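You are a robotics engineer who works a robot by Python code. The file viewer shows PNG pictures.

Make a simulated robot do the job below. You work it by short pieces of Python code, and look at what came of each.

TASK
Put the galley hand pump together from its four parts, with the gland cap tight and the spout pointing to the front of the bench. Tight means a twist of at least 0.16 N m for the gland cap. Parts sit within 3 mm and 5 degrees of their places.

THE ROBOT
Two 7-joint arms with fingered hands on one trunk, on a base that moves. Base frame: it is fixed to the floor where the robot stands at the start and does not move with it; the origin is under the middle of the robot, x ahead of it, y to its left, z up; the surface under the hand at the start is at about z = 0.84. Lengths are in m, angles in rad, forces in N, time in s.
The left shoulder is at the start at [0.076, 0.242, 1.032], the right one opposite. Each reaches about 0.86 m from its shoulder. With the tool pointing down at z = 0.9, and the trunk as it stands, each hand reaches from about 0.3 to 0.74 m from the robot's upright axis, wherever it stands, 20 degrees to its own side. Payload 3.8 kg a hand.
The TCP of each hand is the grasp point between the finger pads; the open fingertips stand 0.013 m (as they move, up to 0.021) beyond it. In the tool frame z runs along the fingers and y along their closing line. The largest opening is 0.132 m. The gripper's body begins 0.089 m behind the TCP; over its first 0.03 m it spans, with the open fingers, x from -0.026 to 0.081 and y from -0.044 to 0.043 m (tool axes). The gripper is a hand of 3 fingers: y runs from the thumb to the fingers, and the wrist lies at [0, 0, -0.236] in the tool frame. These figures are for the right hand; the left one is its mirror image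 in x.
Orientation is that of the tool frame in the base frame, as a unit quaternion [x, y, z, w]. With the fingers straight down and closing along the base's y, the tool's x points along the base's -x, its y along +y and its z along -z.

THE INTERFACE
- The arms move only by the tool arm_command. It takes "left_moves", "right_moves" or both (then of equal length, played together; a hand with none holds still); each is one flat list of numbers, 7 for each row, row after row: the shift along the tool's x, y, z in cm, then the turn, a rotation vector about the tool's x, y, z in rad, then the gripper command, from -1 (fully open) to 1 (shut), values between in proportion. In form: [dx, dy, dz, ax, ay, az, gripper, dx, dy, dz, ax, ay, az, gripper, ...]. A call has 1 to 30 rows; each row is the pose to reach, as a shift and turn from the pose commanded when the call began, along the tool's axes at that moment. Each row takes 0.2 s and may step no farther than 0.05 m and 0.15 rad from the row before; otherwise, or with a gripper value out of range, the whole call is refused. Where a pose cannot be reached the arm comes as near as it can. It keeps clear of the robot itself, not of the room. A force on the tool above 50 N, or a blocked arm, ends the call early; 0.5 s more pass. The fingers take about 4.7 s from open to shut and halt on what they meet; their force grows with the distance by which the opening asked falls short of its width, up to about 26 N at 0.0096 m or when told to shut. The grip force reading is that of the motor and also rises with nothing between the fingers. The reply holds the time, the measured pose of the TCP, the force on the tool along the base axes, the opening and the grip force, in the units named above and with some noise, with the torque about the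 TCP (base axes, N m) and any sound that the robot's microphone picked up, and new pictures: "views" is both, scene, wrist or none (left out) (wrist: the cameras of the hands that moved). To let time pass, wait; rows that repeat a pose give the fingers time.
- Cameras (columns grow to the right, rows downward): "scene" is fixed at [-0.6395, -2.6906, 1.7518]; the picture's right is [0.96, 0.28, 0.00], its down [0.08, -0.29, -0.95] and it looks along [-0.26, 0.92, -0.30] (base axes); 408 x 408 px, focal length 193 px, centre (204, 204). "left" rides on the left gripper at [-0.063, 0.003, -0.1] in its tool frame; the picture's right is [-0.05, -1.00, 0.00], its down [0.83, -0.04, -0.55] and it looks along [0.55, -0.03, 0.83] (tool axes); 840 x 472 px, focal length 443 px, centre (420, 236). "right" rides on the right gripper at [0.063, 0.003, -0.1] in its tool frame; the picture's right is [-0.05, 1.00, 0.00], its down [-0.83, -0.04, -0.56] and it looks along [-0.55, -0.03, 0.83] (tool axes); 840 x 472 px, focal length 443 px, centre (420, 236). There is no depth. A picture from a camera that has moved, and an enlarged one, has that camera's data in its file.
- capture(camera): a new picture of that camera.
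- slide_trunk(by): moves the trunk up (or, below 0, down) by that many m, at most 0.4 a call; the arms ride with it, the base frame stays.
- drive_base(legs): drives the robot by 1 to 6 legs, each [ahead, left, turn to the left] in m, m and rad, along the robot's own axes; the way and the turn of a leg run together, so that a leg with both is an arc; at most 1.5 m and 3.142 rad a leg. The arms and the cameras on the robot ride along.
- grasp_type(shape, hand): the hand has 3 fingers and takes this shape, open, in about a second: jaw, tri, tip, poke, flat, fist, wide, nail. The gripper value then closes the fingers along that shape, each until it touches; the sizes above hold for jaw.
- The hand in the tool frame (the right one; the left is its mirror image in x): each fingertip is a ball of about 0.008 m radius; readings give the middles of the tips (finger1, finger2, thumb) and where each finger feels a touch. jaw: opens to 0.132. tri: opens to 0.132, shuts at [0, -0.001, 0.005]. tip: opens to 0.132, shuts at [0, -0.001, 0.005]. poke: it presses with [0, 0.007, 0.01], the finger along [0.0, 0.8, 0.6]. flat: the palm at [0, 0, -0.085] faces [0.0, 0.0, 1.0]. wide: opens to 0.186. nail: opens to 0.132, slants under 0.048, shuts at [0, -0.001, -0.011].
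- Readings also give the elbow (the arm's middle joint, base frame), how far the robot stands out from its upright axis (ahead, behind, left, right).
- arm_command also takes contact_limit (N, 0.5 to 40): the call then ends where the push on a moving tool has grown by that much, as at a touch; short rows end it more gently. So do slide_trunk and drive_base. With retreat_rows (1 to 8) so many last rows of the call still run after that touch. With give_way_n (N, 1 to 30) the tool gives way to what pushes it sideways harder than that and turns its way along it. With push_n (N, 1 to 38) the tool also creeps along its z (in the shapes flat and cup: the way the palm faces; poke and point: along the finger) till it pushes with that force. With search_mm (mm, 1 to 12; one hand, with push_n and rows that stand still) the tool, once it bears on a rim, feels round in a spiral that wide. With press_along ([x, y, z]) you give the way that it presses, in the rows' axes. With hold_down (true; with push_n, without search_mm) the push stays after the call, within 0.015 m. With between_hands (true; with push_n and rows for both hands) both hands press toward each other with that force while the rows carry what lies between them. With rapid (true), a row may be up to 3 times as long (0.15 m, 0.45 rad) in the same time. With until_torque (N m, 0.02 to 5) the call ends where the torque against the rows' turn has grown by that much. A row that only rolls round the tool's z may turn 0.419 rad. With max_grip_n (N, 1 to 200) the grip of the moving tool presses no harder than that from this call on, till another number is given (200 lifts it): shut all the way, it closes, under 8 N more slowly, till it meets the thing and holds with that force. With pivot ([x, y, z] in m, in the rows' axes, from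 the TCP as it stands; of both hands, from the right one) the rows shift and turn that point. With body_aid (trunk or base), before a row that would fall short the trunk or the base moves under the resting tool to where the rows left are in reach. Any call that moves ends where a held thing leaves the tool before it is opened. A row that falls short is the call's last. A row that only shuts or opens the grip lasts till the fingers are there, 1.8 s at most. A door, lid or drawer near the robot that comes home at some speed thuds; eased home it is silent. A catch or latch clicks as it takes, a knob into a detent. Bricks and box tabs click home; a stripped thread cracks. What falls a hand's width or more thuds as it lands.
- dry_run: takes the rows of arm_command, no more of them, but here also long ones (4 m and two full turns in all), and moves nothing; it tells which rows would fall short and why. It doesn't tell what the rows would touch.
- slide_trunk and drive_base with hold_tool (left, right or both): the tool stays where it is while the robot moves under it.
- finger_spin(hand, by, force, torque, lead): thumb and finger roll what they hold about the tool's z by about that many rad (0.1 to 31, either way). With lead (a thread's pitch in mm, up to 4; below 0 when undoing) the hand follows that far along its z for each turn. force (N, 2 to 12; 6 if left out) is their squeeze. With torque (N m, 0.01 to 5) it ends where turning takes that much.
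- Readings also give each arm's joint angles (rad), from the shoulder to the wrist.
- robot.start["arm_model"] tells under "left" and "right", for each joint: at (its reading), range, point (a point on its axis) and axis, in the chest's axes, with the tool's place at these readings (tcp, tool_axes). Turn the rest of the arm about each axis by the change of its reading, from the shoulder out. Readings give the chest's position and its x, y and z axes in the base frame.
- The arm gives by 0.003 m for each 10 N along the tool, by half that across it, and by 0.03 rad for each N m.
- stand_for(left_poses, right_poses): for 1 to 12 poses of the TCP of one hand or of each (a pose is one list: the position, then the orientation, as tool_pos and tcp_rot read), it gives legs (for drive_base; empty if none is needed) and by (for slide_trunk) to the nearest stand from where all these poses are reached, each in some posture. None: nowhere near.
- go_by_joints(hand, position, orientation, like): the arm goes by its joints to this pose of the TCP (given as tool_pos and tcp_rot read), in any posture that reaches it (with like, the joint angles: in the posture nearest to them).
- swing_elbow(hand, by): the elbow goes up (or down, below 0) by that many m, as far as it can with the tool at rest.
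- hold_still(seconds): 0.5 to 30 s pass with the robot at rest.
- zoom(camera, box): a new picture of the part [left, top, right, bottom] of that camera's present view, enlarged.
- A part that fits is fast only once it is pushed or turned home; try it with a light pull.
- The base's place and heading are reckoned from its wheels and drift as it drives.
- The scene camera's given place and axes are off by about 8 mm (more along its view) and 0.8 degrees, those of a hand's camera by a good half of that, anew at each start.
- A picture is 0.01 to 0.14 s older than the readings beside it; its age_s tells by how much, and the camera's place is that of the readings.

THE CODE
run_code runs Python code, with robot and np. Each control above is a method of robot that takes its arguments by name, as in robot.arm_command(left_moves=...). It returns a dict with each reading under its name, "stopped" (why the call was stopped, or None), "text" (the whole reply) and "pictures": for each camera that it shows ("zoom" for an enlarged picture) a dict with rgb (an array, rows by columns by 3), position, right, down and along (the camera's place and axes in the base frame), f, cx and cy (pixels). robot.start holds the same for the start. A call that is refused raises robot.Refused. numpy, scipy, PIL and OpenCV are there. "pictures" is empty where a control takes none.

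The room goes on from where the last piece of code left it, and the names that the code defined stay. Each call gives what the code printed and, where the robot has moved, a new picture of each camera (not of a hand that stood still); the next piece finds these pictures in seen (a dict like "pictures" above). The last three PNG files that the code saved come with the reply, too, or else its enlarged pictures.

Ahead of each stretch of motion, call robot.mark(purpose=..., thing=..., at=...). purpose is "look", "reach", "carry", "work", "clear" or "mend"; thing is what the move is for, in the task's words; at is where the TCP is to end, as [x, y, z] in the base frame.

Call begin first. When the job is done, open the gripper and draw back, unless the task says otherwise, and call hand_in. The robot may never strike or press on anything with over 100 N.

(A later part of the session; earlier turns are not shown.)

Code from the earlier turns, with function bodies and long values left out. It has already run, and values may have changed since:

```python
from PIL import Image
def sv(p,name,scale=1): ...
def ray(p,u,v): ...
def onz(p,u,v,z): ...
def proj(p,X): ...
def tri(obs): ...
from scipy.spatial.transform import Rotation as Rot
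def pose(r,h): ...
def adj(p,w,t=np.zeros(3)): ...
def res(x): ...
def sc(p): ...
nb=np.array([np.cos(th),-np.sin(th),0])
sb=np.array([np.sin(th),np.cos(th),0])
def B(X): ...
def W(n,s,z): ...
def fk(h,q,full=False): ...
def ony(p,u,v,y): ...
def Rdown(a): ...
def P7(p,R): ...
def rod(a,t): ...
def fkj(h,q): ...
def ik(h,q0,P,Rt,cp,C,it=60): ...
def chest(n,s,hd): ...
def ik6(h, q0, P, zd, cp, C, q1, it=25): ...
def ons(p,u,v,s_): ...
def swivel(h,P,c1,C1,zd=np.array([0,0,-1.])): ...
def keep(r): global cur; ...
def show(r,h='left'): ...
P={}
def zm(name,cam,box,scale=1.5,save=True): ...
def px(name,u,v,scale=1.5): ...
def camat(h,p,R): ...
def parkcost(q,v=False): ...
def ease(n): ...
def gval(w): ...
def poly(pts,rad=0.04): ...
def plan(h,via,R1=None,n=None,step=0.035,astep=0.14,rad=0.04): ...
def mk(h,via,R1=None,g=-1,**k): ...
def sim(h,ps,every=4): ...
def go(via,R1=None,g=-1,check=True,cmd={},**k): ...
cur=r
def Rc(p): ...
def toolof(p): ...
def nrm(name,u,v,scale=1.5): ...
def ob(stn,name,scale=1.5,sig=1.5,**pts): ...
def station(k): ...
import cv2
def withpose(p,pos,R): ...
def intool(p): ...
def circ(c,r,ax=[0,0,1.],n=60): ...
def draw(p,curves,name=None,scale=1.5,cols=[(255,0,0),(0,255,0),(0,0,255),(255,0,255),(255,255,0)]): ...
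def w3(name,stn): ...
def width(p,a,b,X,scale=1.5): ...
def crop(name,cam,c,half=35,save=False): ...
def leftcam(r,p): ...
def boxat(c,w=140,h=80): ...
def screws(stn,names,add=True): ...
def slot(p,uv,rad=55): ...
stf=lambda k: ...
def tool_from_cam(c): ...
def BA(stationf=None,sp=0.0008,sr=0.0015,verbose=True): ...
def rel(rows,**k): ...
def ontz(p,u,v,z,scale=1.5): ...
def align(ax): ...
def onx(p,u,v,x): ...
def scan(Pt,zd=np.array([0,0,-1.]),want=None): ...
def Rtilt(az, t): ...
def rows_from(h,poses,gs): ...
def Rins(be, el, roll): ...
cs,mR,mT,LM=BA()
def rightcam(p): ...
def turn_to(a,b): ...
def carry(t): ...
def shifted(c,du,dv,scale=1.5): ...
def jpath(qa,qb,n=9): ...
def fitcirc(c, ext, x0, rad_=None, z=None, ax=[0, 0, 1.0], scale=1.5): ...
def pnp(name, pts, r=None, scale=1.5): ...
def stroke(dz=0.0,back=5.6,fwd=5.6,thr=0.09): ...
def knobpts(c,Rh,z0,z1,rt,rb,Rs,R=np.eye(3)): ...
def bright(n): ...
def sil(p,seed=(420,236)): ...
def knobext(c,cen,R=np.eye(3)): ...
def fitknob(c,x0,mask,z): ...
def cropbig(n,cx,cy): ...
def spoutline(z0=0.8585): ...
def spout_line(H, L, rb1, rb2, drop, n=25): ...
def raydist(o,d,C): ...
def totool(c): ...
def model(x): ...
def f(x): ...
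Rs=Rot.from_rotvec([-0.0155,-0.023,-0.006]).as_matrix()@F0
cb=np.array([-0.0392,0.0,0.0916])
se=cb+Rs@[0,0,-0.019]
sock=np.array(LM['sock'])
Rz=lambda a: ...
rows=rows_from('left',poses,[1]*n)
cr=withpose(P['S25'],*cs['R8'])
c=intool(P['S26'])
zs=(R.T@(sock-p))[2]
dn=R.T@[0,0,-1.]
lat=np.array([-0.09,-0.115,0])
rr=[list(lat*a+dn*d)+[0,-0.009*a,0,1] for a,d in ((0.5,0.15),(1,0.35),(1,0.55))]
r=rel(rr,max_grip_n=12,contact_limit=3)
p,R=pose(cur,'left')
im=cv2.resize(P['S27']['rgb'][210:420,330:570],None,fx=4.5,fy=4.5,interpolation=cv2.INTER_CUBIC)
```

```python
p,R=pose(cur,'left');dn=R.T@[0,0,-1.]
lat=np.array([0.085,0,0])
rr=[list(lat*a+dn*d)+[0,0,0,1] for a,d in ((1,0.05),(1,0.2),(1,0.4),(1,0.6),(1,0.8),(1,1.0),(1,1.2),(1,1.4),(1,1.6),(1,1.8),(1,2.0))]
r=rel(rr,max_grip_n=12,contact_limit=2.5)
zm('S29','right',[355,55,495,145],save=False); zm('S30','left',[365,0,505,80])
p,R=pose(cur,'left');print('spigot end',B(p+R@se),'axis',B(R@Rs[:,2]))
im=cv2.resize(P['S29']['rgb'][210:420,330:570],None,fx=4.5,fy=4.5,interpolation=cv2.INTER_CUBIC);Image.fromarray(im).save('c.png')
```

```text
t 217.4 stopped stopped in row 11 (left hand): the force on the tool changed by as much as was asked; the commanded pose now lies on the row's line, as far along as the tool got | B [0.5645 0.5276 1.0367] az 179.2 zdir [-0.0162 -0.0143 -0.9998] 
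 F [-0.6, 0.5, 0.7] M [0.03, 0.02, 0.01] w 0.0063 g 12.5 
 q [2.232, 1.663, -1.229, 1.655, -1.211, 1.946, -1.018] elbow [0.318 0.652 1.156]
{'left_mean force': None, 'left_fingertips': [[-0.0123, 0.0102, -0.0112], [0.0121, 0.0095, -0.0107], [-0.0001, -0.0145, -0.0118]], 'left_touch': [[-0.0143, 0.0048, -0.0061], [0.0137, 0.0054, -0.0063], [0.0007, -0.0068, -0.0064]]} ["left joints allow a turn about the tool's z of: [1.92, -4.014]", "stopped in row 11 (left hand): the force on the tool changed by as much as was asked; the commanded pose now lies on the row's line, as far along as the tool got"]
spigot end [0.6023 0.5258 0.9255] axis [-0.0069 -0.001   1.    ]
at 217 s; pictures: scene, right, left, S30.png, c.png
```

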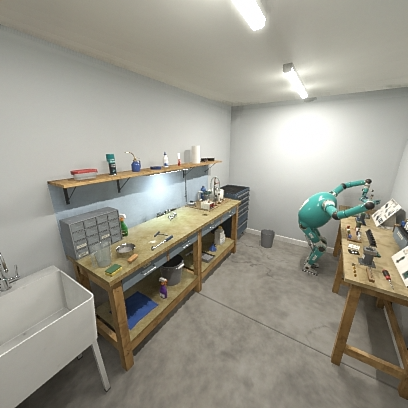

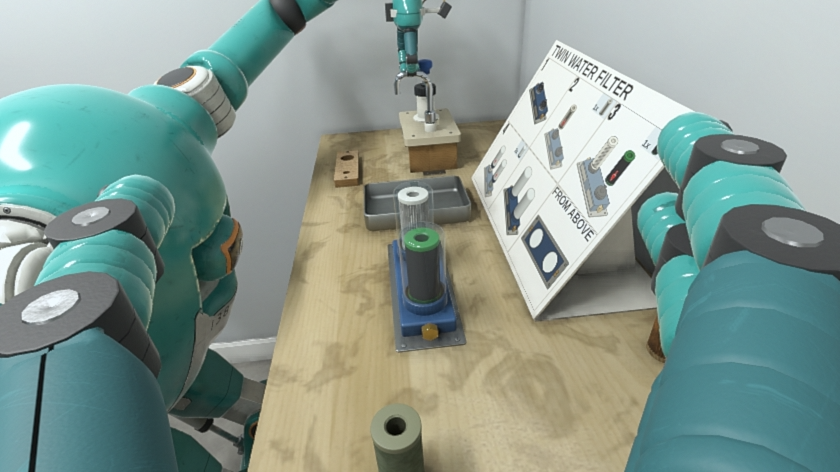

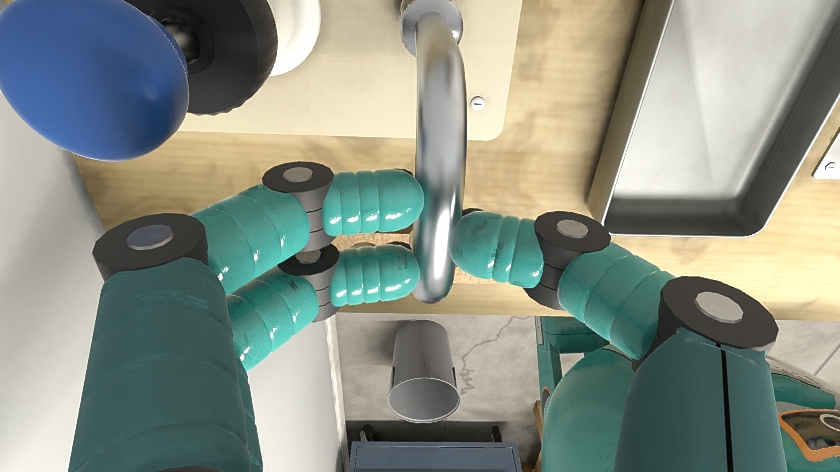

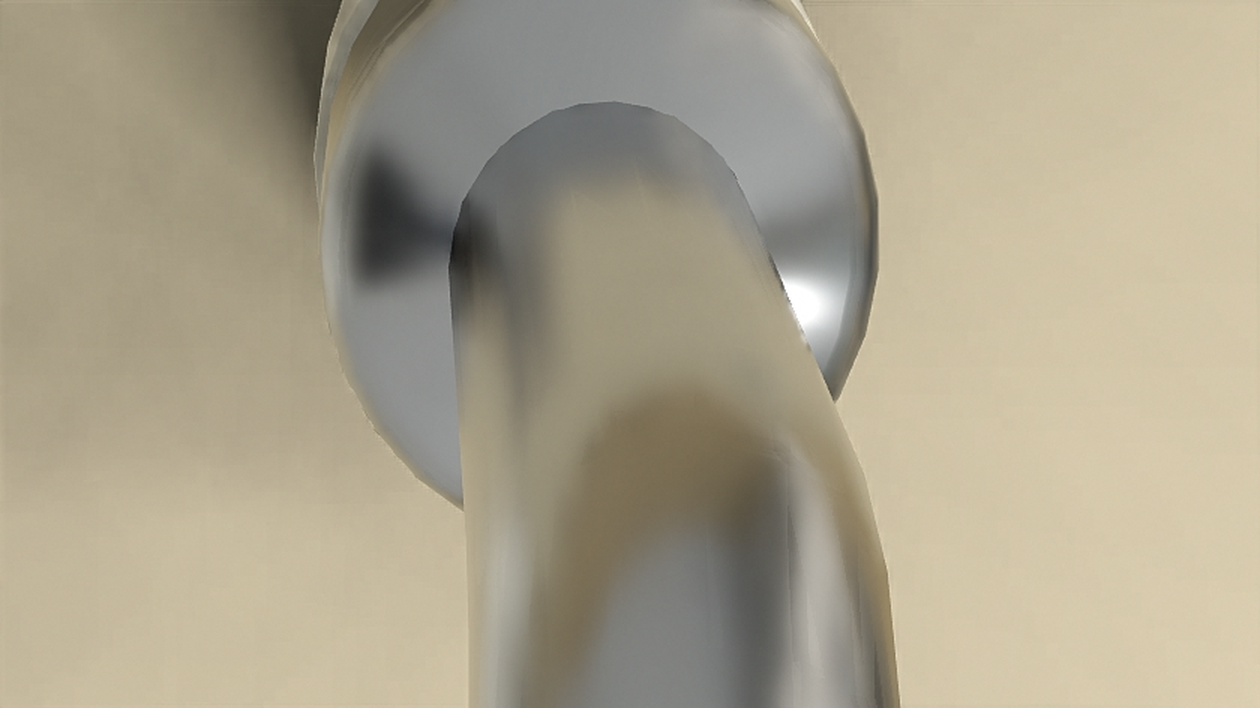

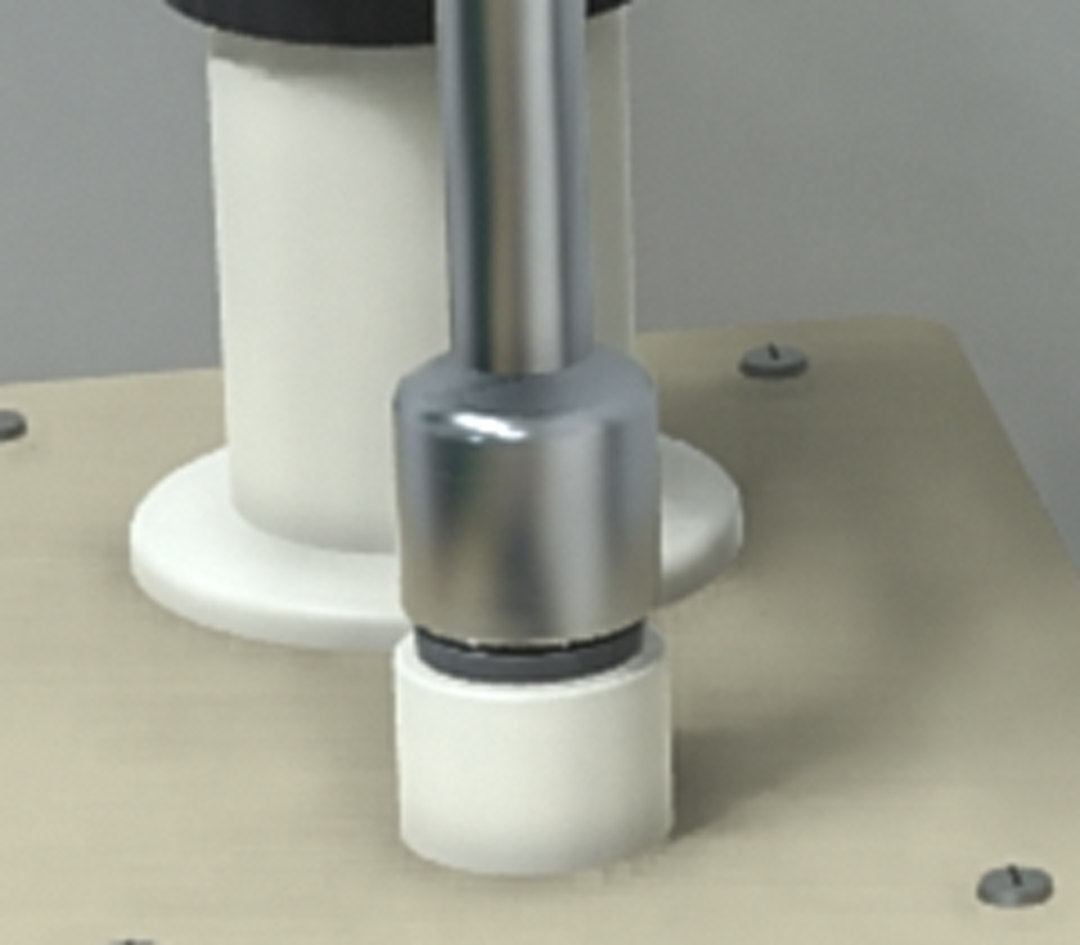

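```python
p,R=pose(cur,'left');dn=R.T@[0,0,-1.]
robot.mark(purpose="work",thing="spout",at=[float(a) for a in p+[0,0,-0.002]])
r=rel([[0,0,0,0,0,0,1]]*7,max_grip_n=18,push_n=10,press_along=[float(a) for a in dn])
zm('S31','right',[355,55,495,145],save=False); zm('S32','left',[365,0,505,80])
p,R=pose(cur,'left');print('spigot end',B(p+R@se),'axis',B(R@Rs[:,2]))
im=cv2.resize(P['S31']['rgb'][210:420,330:570],None,fx=4.5,fy=4.5,interpolation=cv2.INTER_CUBIC);Image.fromarray(im).save('c.png')
```

```text
t 218.9 stopped None | B [0.5651 0.5283 1.0356] az 179.4 zdir [-0.0123 -0.0138 -0.9998] 
 F [0.0, 3.3, 9.1] M [0.0, 0.0, -0.03] w 0.0062 g 18.0 
 q [2.225, 1.669, -1.227, 1.66, -1.213, 1.939, -1.018] elbow [0.32  0.653 1.154]
{'left_mean force': [0.24, 1.78, 7.37], 'left_fingertips': [[-0.0123, 0.0102, -0.0112], [0.0121, 0.0095, -0.0107], [0.0004, -0.0126, -0.0124]], 'left_touch': [[-0.0138, 0.0055, -0.0058], [0.0143, 0.0057, -0.0063], [0.0001, -0.0071, -0.0069]]} ["left joints allow a turn about the tool's z of: [1.92, -4.014]", 'heard: snap']
spigot end [0.6034 0.5266 0.9245] axis [-0.0109 -0.0015  0.9999]
at 219 s; pictures: scene, right, S32.png, c.png
```

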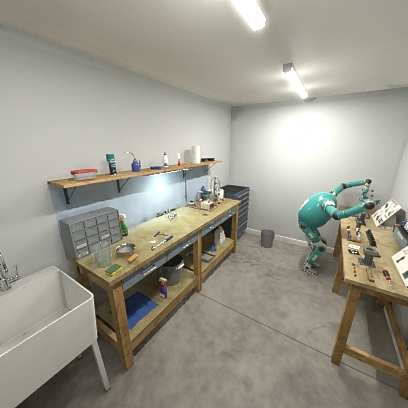

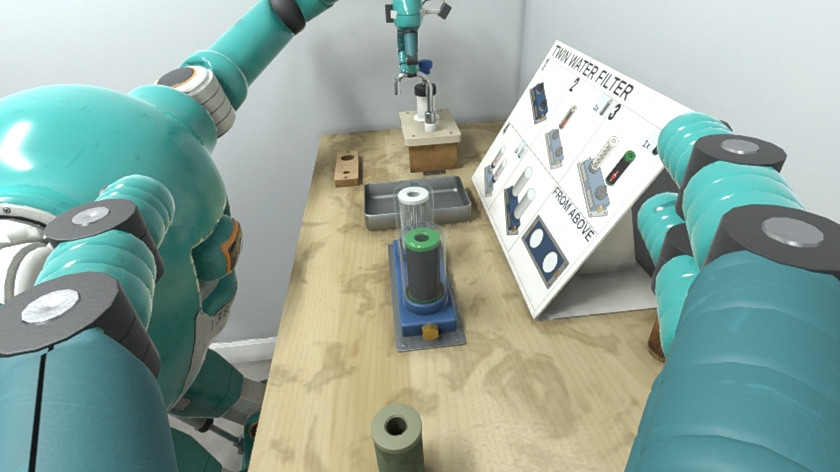

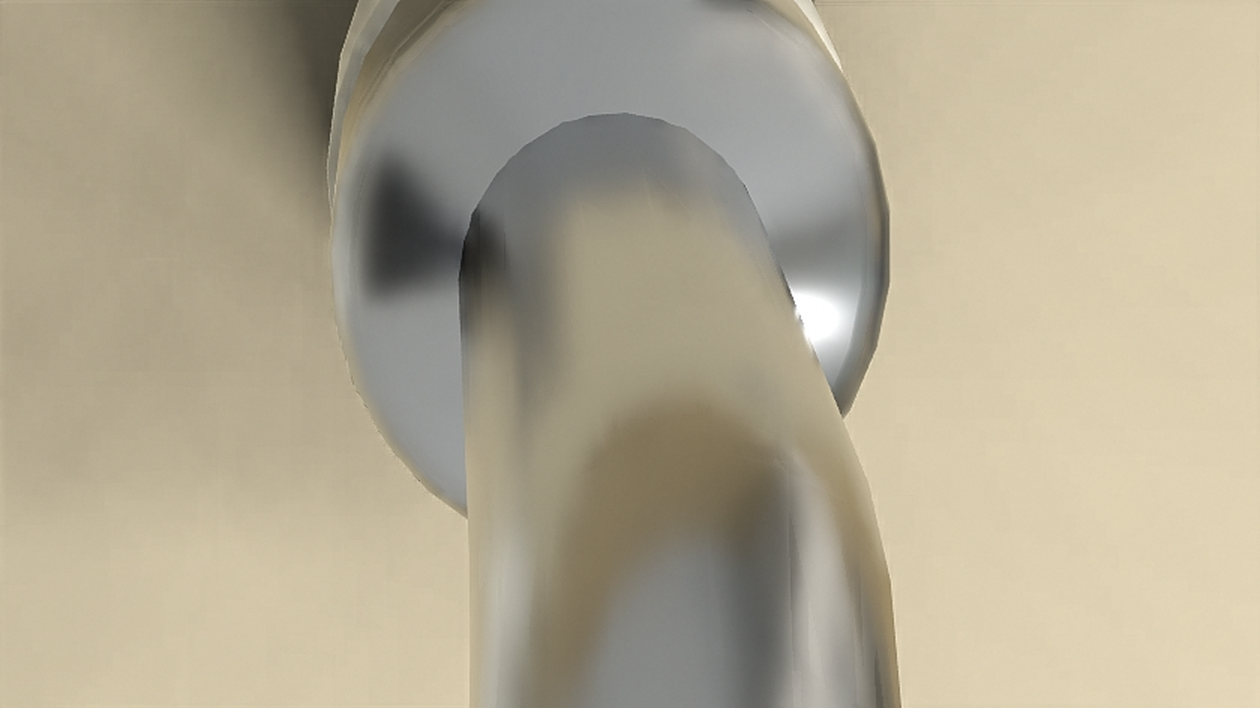

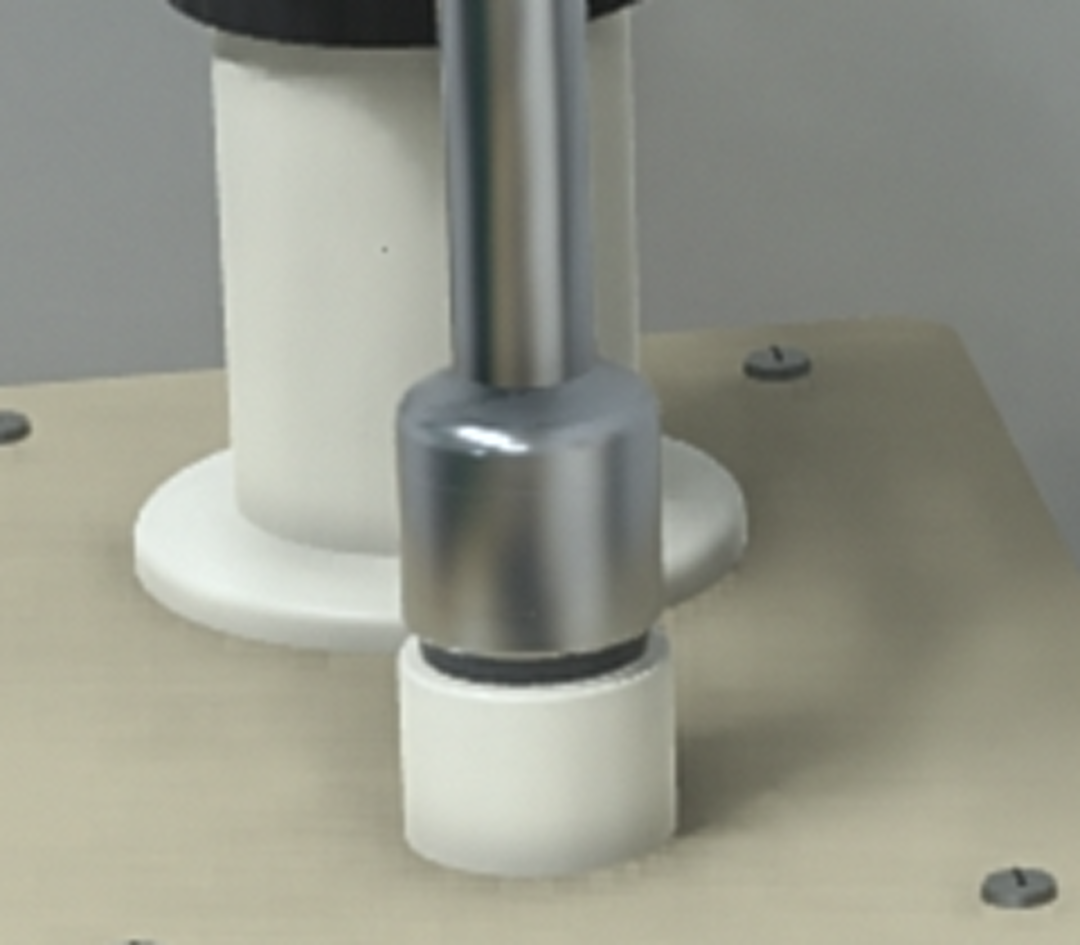

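```python
p,R=pose(cur,'left');dn=R.T@[0,0,-1.]
r=rel([list(-dn*d)+[0,0,0,1] for d in (0.15,0.3,0.4,0.4,0.4)],max_grip_n=18)
zm('S33','right',[355,55,495,145],save=False); zm('S34','left',[365,0,505,80])
p,R=pose(cur,'left');print('spigot end',B(p+R@se),'axis',B(R@Rs[:,2]))
im=cv2.resize(P['S33']['rgb'][210:420,330:570],None,fx=4.5,fy=4.5,interpolation=cv2.INTER_CUBIC);Image.fromarray(im).save('c.png')
```

```text
t 220.0 stopped None | B [0.5653 0.5284 1.0359] az 179.4 zdir [-0.0143 -0.014  -0.9998] 
 F [-2.1, 1.4, 3.0] M [0.04, -0.02, 0.0] w 0.0058 g 17.6 
 q [2.225, 1.665, -1.225, 1.656, -1.213, 1.943, -1.019] elbow [0.322 0.652 1.154]
{'left_mean force': [-2.23, 2.0, 2.62], 'left_fingertips': [[-0.0123, 0.0102, -0.0112], [0.0121, 0.0095, -0.0107], [0.0004, -0.0126, -0.0124]], 'left_touch': [[-0.0142, 0.0045, -0.0061], [0.0136, 0.0051, -0.0062], [0.0009, -0.0074, -0.0072]]} ["left joints allow a turn about the tool's z of: [1.92, -4.014]"]
spigot end [0.6034 0.5267 0.9248] axis [-0.0089 -0.0013  1.    ]
at 220 s; pictures: scene, right, S34.png, c.png
```

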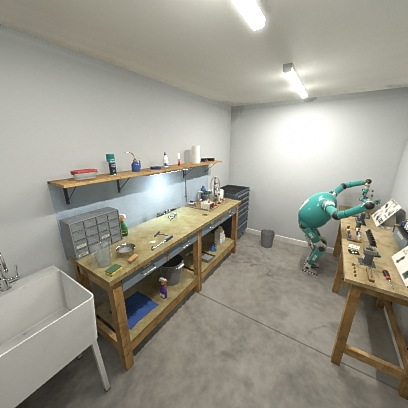

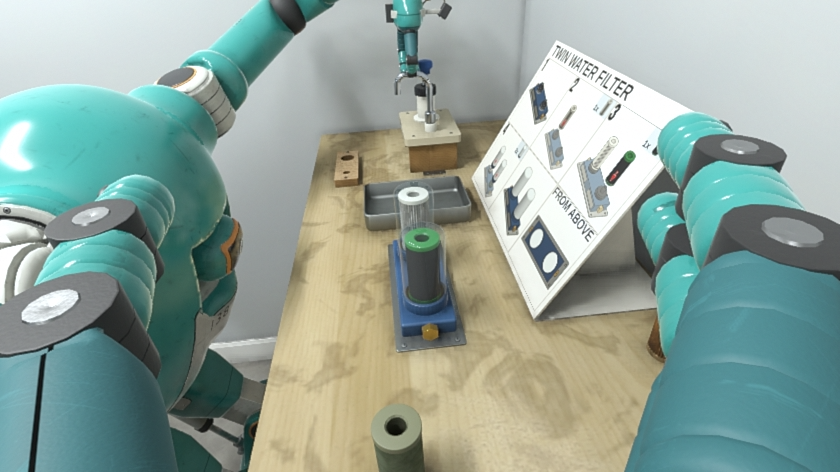

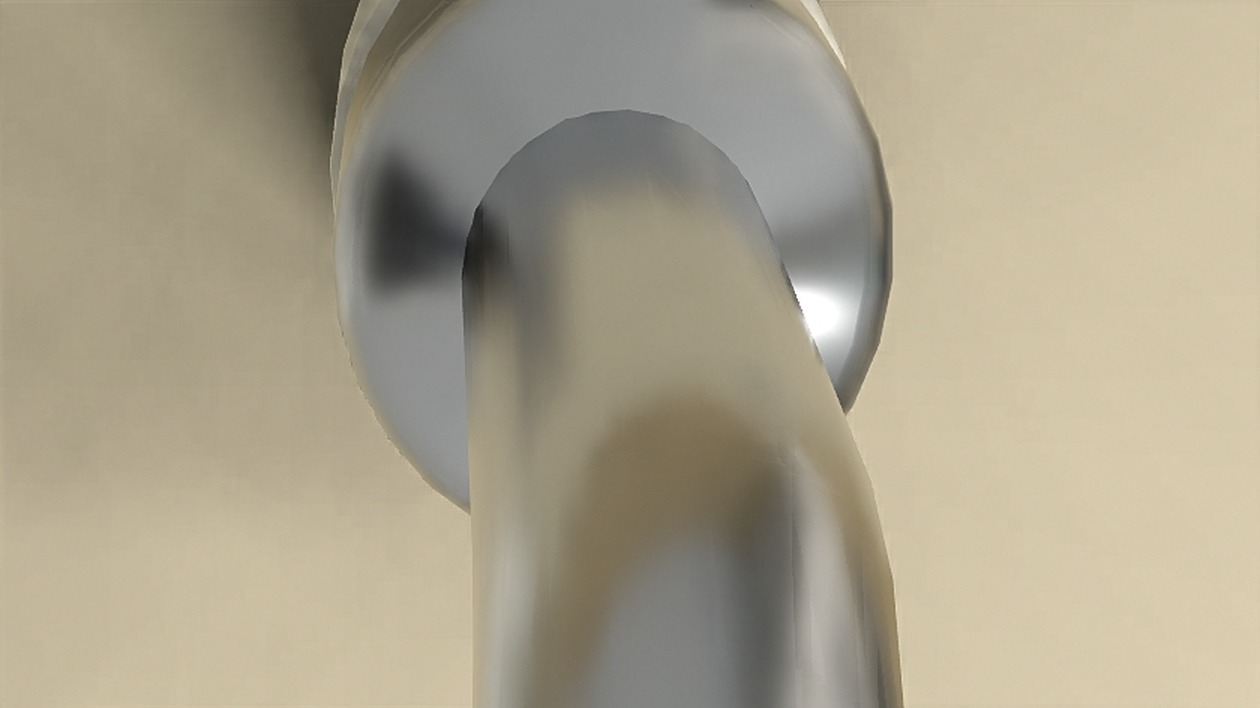

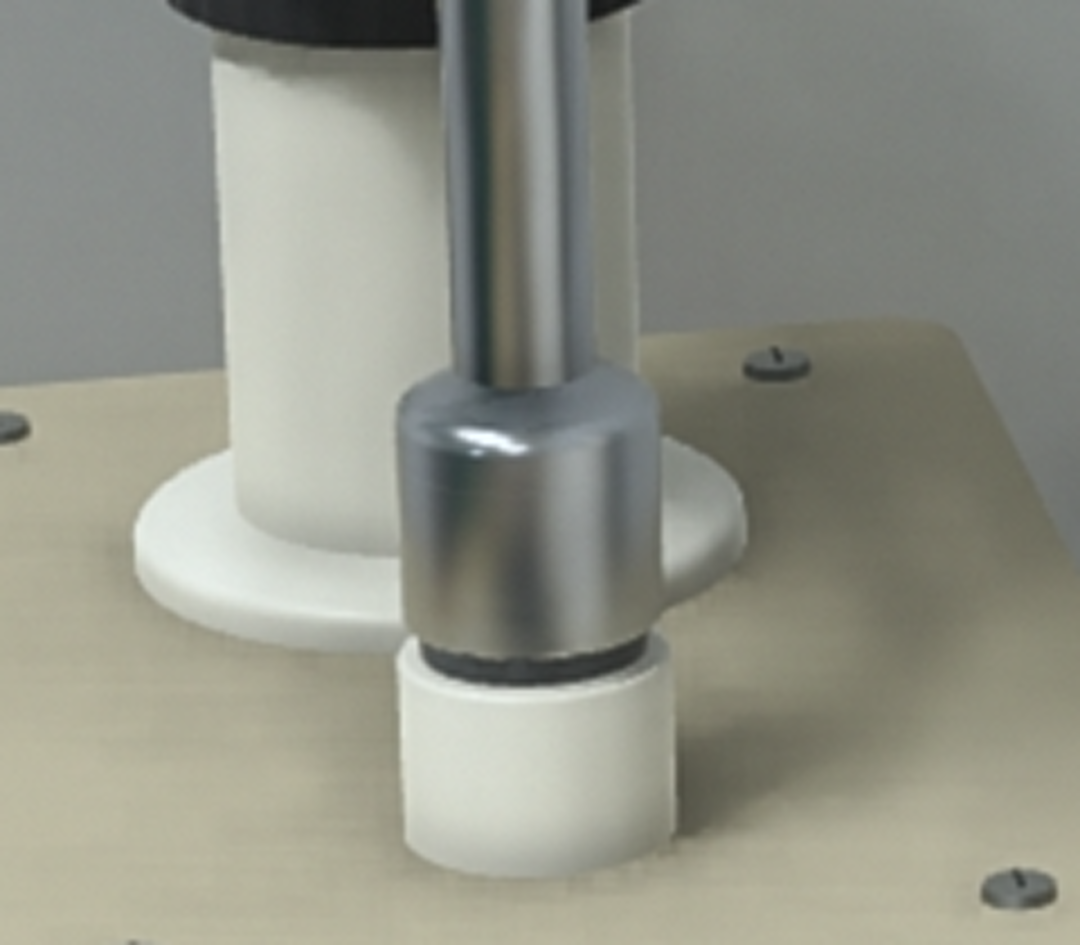

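```python
r=rel([list(-dn*d)+[0,0,0,1] for d in (0.15,0.28,0.35,0.35,0.35)],max_grip_n=18)
zm('S35','right',[355,55,495,145]); zm('S36','left',[140,0,700,315])
p,R=pose(cur,'left');print('spigot end',B(p+R@se),'axis',B(R@Rs[:,2]))
im=cv2.resize(P['S35']['rgb'][210:420,330:570],None,fx=4.5,fy=4.5,interpolation=cv2.INTER_CUBIC);Image.fromarray(im).save('c.png')
```

```text
t 221.1 stopped None | B [0.5653 0.5285 1.0354] az 179.4 zdir [-0.0143 -0.014  -0.9998] 
 F [-1.3, -0.8, -5.5] M [-0.01, -0.05, 0.0] w 0.0044 g 17.7 
 q [2.227, 1.667, -1.223, 1.656, -1.213, 1.946, -1.019] elbow [0.321 0.652 1.155]
{'left_mean force': [-0.66, 0.18, -4.66], 'left_fingertips': [[-0.0119, 0.01, -0.0096], [0.0119, 0.0102, -0.0106], [0.0002, -0.0137, -0.0117]], 'left_touch': [[-0.0144, 0.0052, -0.0061], [0.0139, 0.0042, -0.0065], [0.0007, -0.0088, -0.0055]]} ["left joints allow a turn about the tool's z of: [1.92, -4.014]"]
spigot end [0.6033 0.5268 0.9243] axis [-0.0089 -0.0013  1.    ]
at 221 s; pictures: scene, right, S35.png, S36.png, c.png
```

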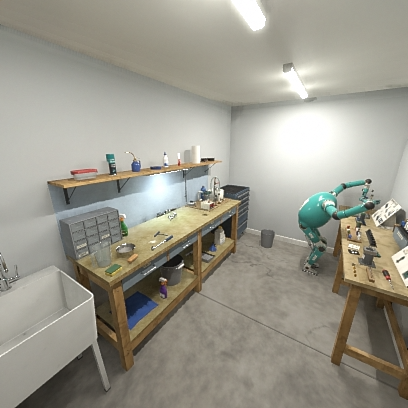

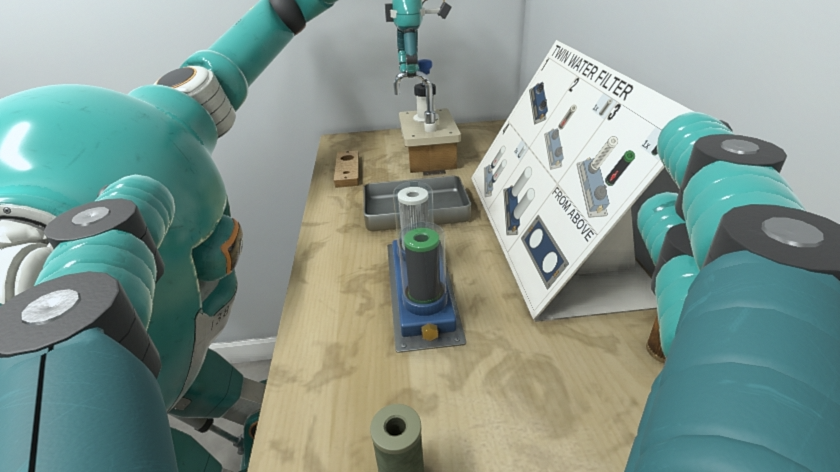

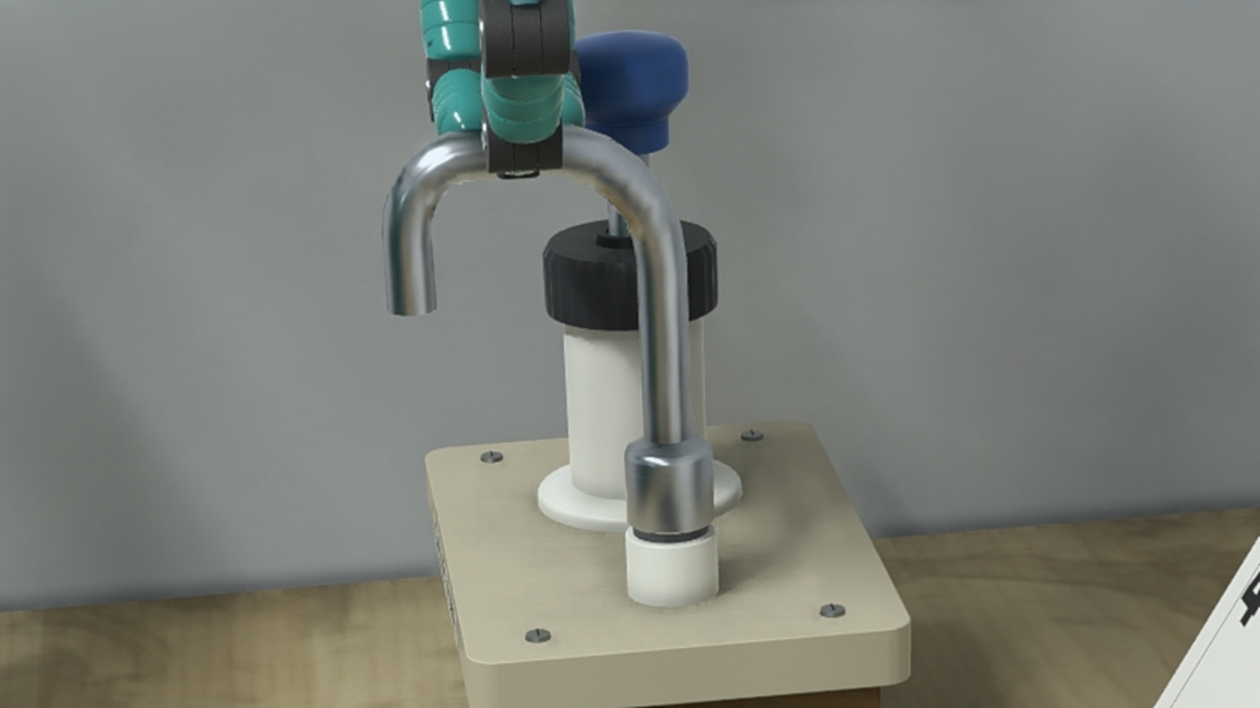

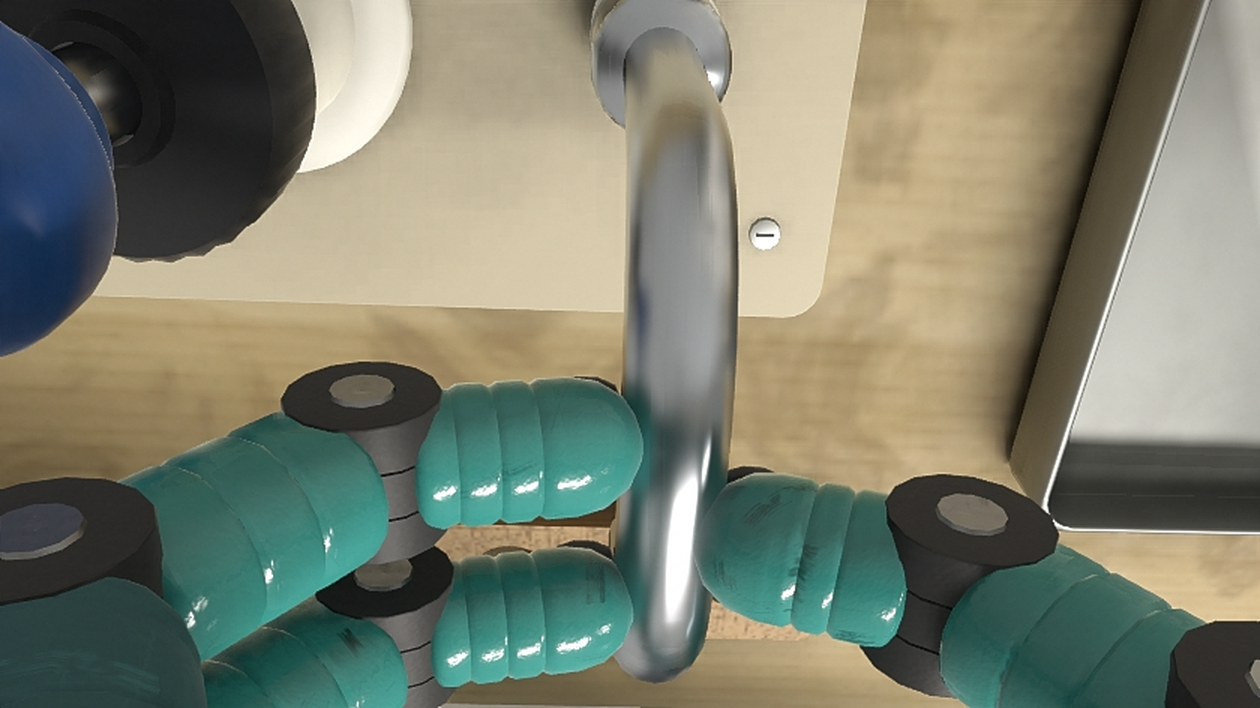

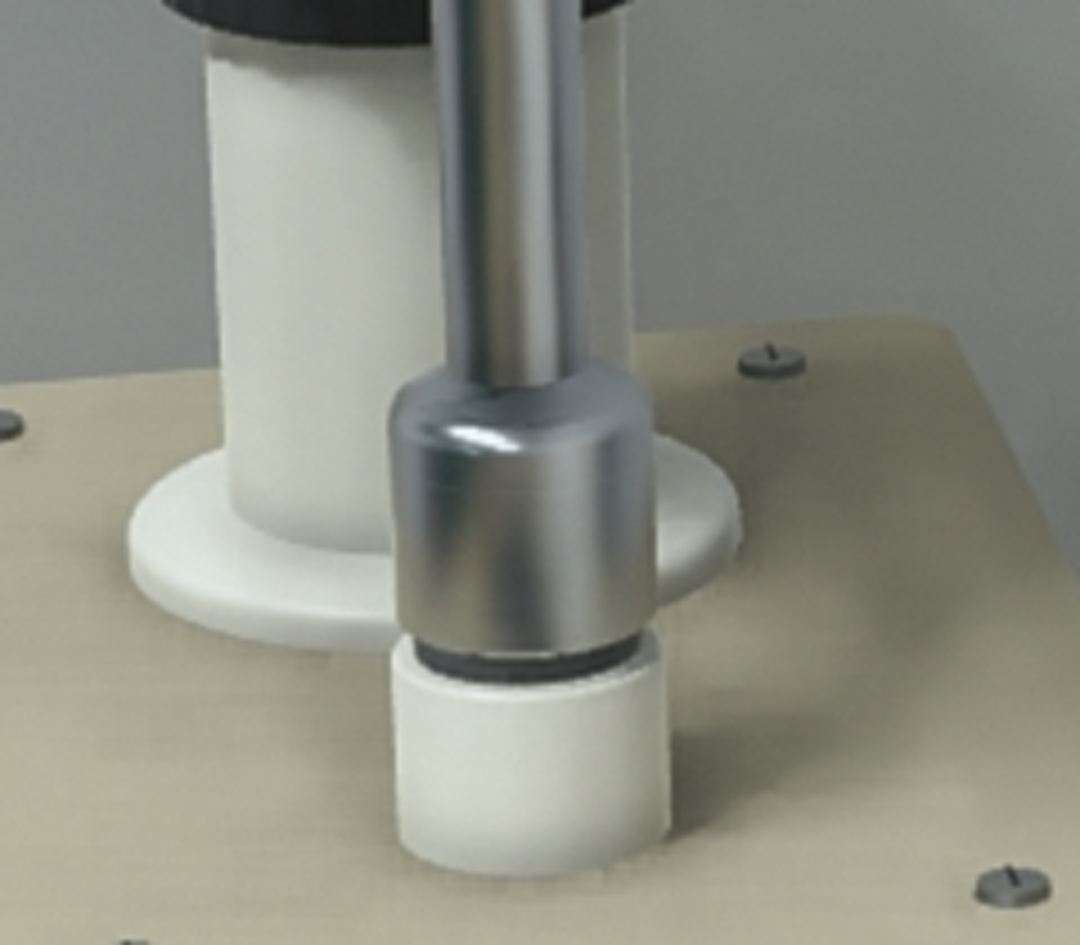

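```python
robot.mark(purpose="clear",thing="spout",at=[float(a) for a in W(0.42,0.46,1.14)])
g=gval(0.03);print(g)
r=rel([list(dn*0.2)+[0,0,0,1],list(dn*0.2)+[0,0,0,g]]+[list(-dn*d)+[0,0,0,g] for d in (0.4,1.6,3.4,5.0,6.0)])
zm('S37','right',[355,55,495,145]); zm('S38','left',[240,0,640,225])
```

```text
0.5454545454545454
t 223.9 stopped None | B [0.5637 0.5288 1.0976] az 179.3 zdir [-0.014  -0.016  -0.9998] 
 F [0.3, 0.4, -0.2] M [-0.02, -0.03, -0.02] w 0.0303 g 0.0 
 q [2.663, 1.602, -1.609, 1.504, -1.143, 2.009, -1.079] elbow [0.321 0.634 1.198]
{'left_mean force': None, 'left_fingertips': [[-0.0114, 0.0232, -0.0115], [0.0128, 0.0226, -0.0103], [0.0009, -0.0237, -0.0119]], 'left_touch': None} ["left joints allow a turn about the tool's z of: [1.92, -4.014]"]
at 224 s; pictures: scene, right, left, S37.png, S38.png
```

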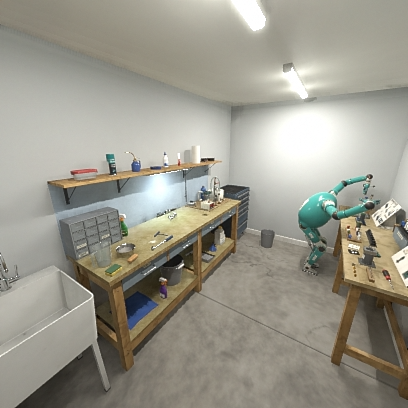

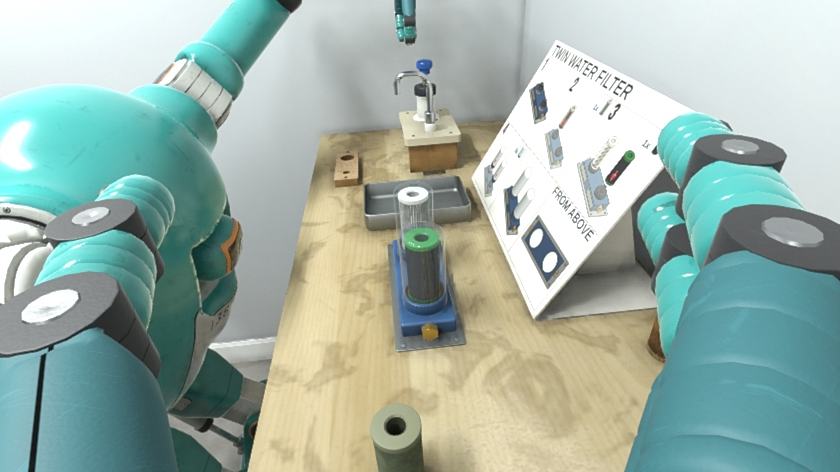

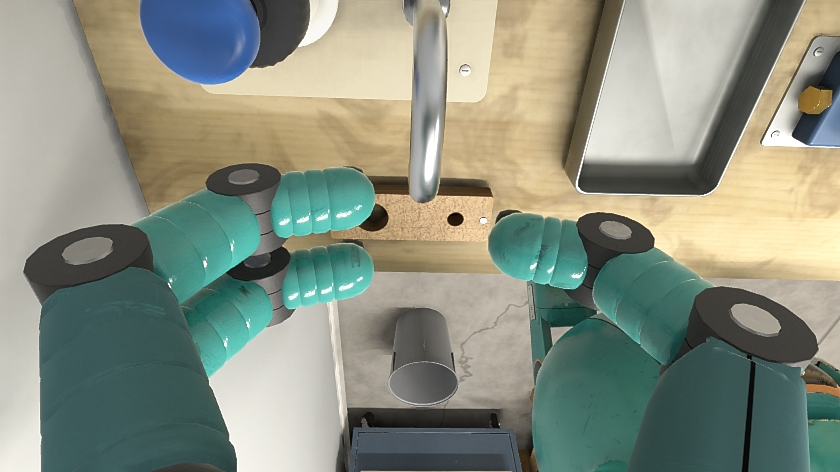

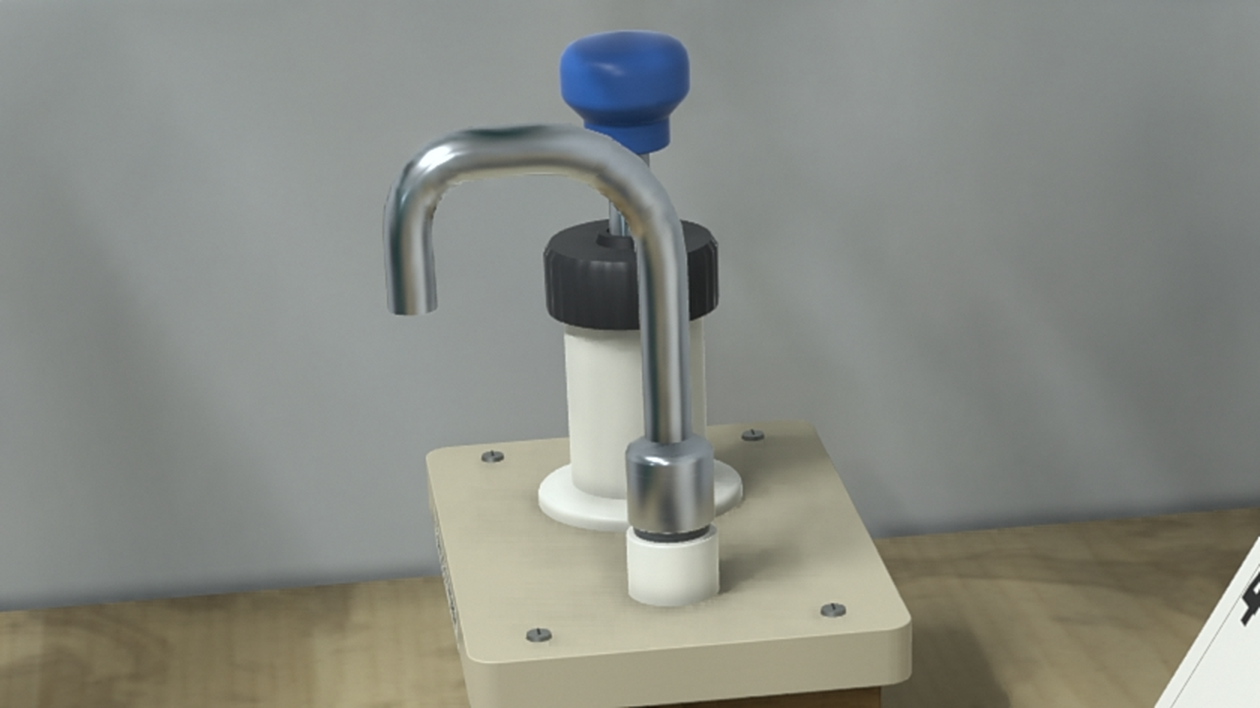

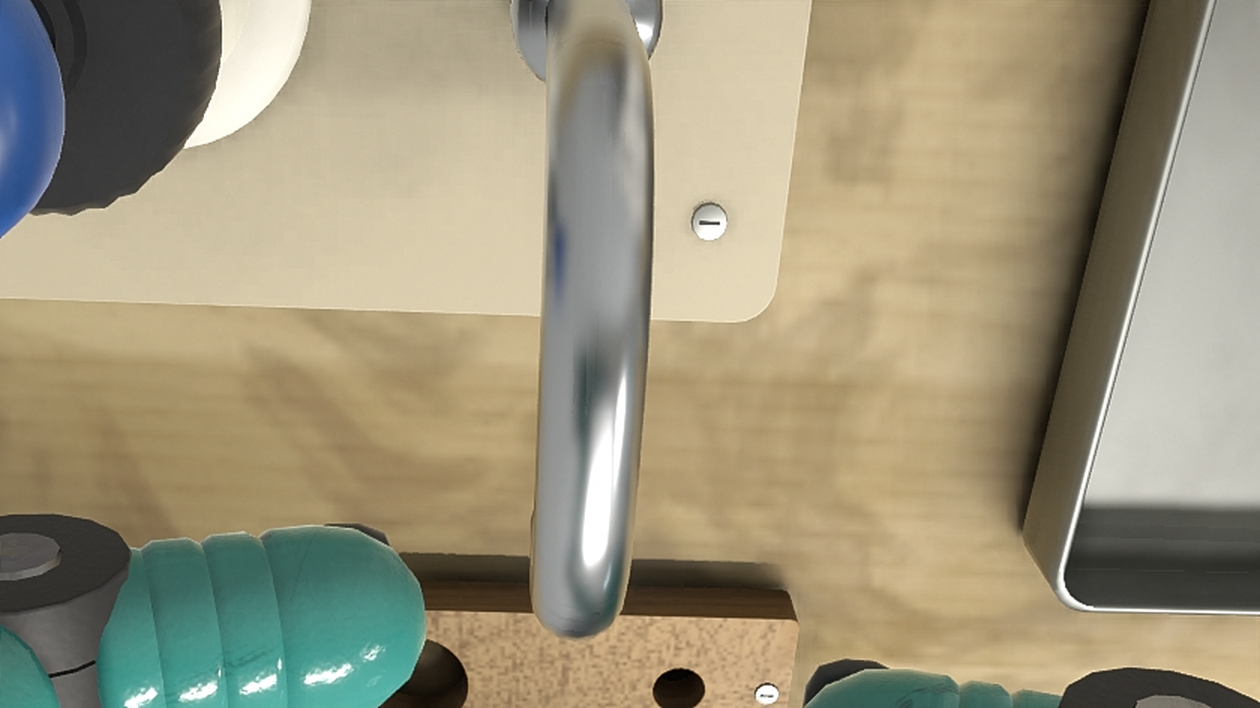

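```python
c=leftcam(cur,P['S38'])
a=B(onz(c,598.5/1.5,260/1.5,1.0415));b=B(onz(c,585/1.5,510/1.5,1.0415));col=B(onz(c,587/1.5,15/1.5,0.96))
print(a,b,col,'heading',np.degrees(np.arctan2(*(b-a)[1::-1])),np.degrees(np.arctan2(*(b-col)[1::-1])))
e=B(onz(c,0,298/1.5,0.922))-B(onz(c,730/1.5,321.5/1.5,0.922));print('plate edge',np.degrees(np.arctan2(e[1],e[0])))
c0=leftcam(cur,dict(seen['left'],cam='left'));e=B(onz(c0,380,272,0.84))-B(onz(c0,838,279,0.84));print('bench edge',np.degrees(np.arctan2(e[1],e[0])))
cr=withpose(P['S37'],*cs['R8'])
for k,(u,v,s_) in {'riser top':(663.5,280,.5273),'riser bot':(667.5,430,.5273),'sock base':(673.5,585,.5273),'knob':(625,70,.605),'cap':(631.5,280,.605),'barrel foot':(640.5,490,.605)}.items():
    print(k,np.round(ons(cr,u/1.5,v/1.5,s_),4))
poses=plan('left',[W(0.53,0.515,1.125),W(0.42,0.46,1.14)])
sim('left',poses)
```

```text
[0.586  0.5278 1.0415] [0.5546 0.528  1.0415] [0.6009 0.5275 0.96  ] heading 179.56625233969473 179.3346744822055
plate edge 89.83608774281556
bench edge 90.09680501481179
riser top [0.6019 0.5273 1.0068]
riser bot [0.6015 0.5273 0.967 ]
sock base [0.6017 0.5273 0.9238]
knob [0.6024 0.605  1.0423]
cap [0.6019 0.605  0.9853]
barrel foot [0.6021 0.605  0.9243]
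0 [ 2.71  1.61 -1.66  1.52 -1.13  2.01 -1.07] 0.0 elbow [0.32 0.63 1.2 ] wrist [0.56 0.53 1.34]
4 [ 2.8   1.7  -1.5   1.79 -0.94  2.01 -0.76] 0.0281 elbow [0.29 0.65 1.2 ] wrist [0.47 0.49 1.37]
7 [ 2.79  1.73 -1.36  1.92 -0.8   2.01 -0.56] 0.0342 elbow [0.28 0.65 1.2 ] wrist [0.42 0.46 1.38]
at 224 s; pictures: none, as the robot has not moved
```

```python
p,R=pose(cur,'left')
away=0.62*nb-0.78*sb
R1=Rot.from_rotvec(np.cross([0,0,-1.],away)*0.28).as_matrix()@R
via=[W(0.53,0.51,1.115),W(0.44,0.43,1.13)]
sim('left',plan('left',via,R1,step=0.025))
robot.mark(purpose="clear",thing="galley hand pump",at=[float(a) for a in via[-1]])
r=go(via,R1,g=-1,step=0.025)
zm('F1','right',[310,45,530,195]); zm('F2','scene',[300,160,408,330])
```

```text
0 [ 2.7   1.61 -1.65  1.52 -1.13  2.   -1.07] 0.0 elbow [0.32 0.64 1.2 ] wrist [0.56 0.53 1.34]
4 [ 2.76  1.76 -1.49  1.81 -0.96  1.96 -0.81] 0.0 elbow [0.27 0.66 1.19] wrist [0.47 0.51 1.35]
8 [ 2.71  1.84 -1.28  2.02 -0.82  1.88 -0.61] 0.0 elbow [0.25 0.67 1.17] wrist [0.4  0.48 1.36]
t 226.4 stopped None | B [0.4431 0.4295 1.1307] az -179.5 zdir [ 0.1577 -0.2344 -0.9593] 
 F [-0.3, -0.3, -0.5] M [0.01, 0.01, 0.0] w 0.1319 g 0.0 
 q [2.665, 1.834, -1.234, 2.011, -0.82, 1.88, -0.6] elbow [0.254 0.669 1.172]
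at 226 s; pictures: scene, right, left, F1.png, F2.png
```

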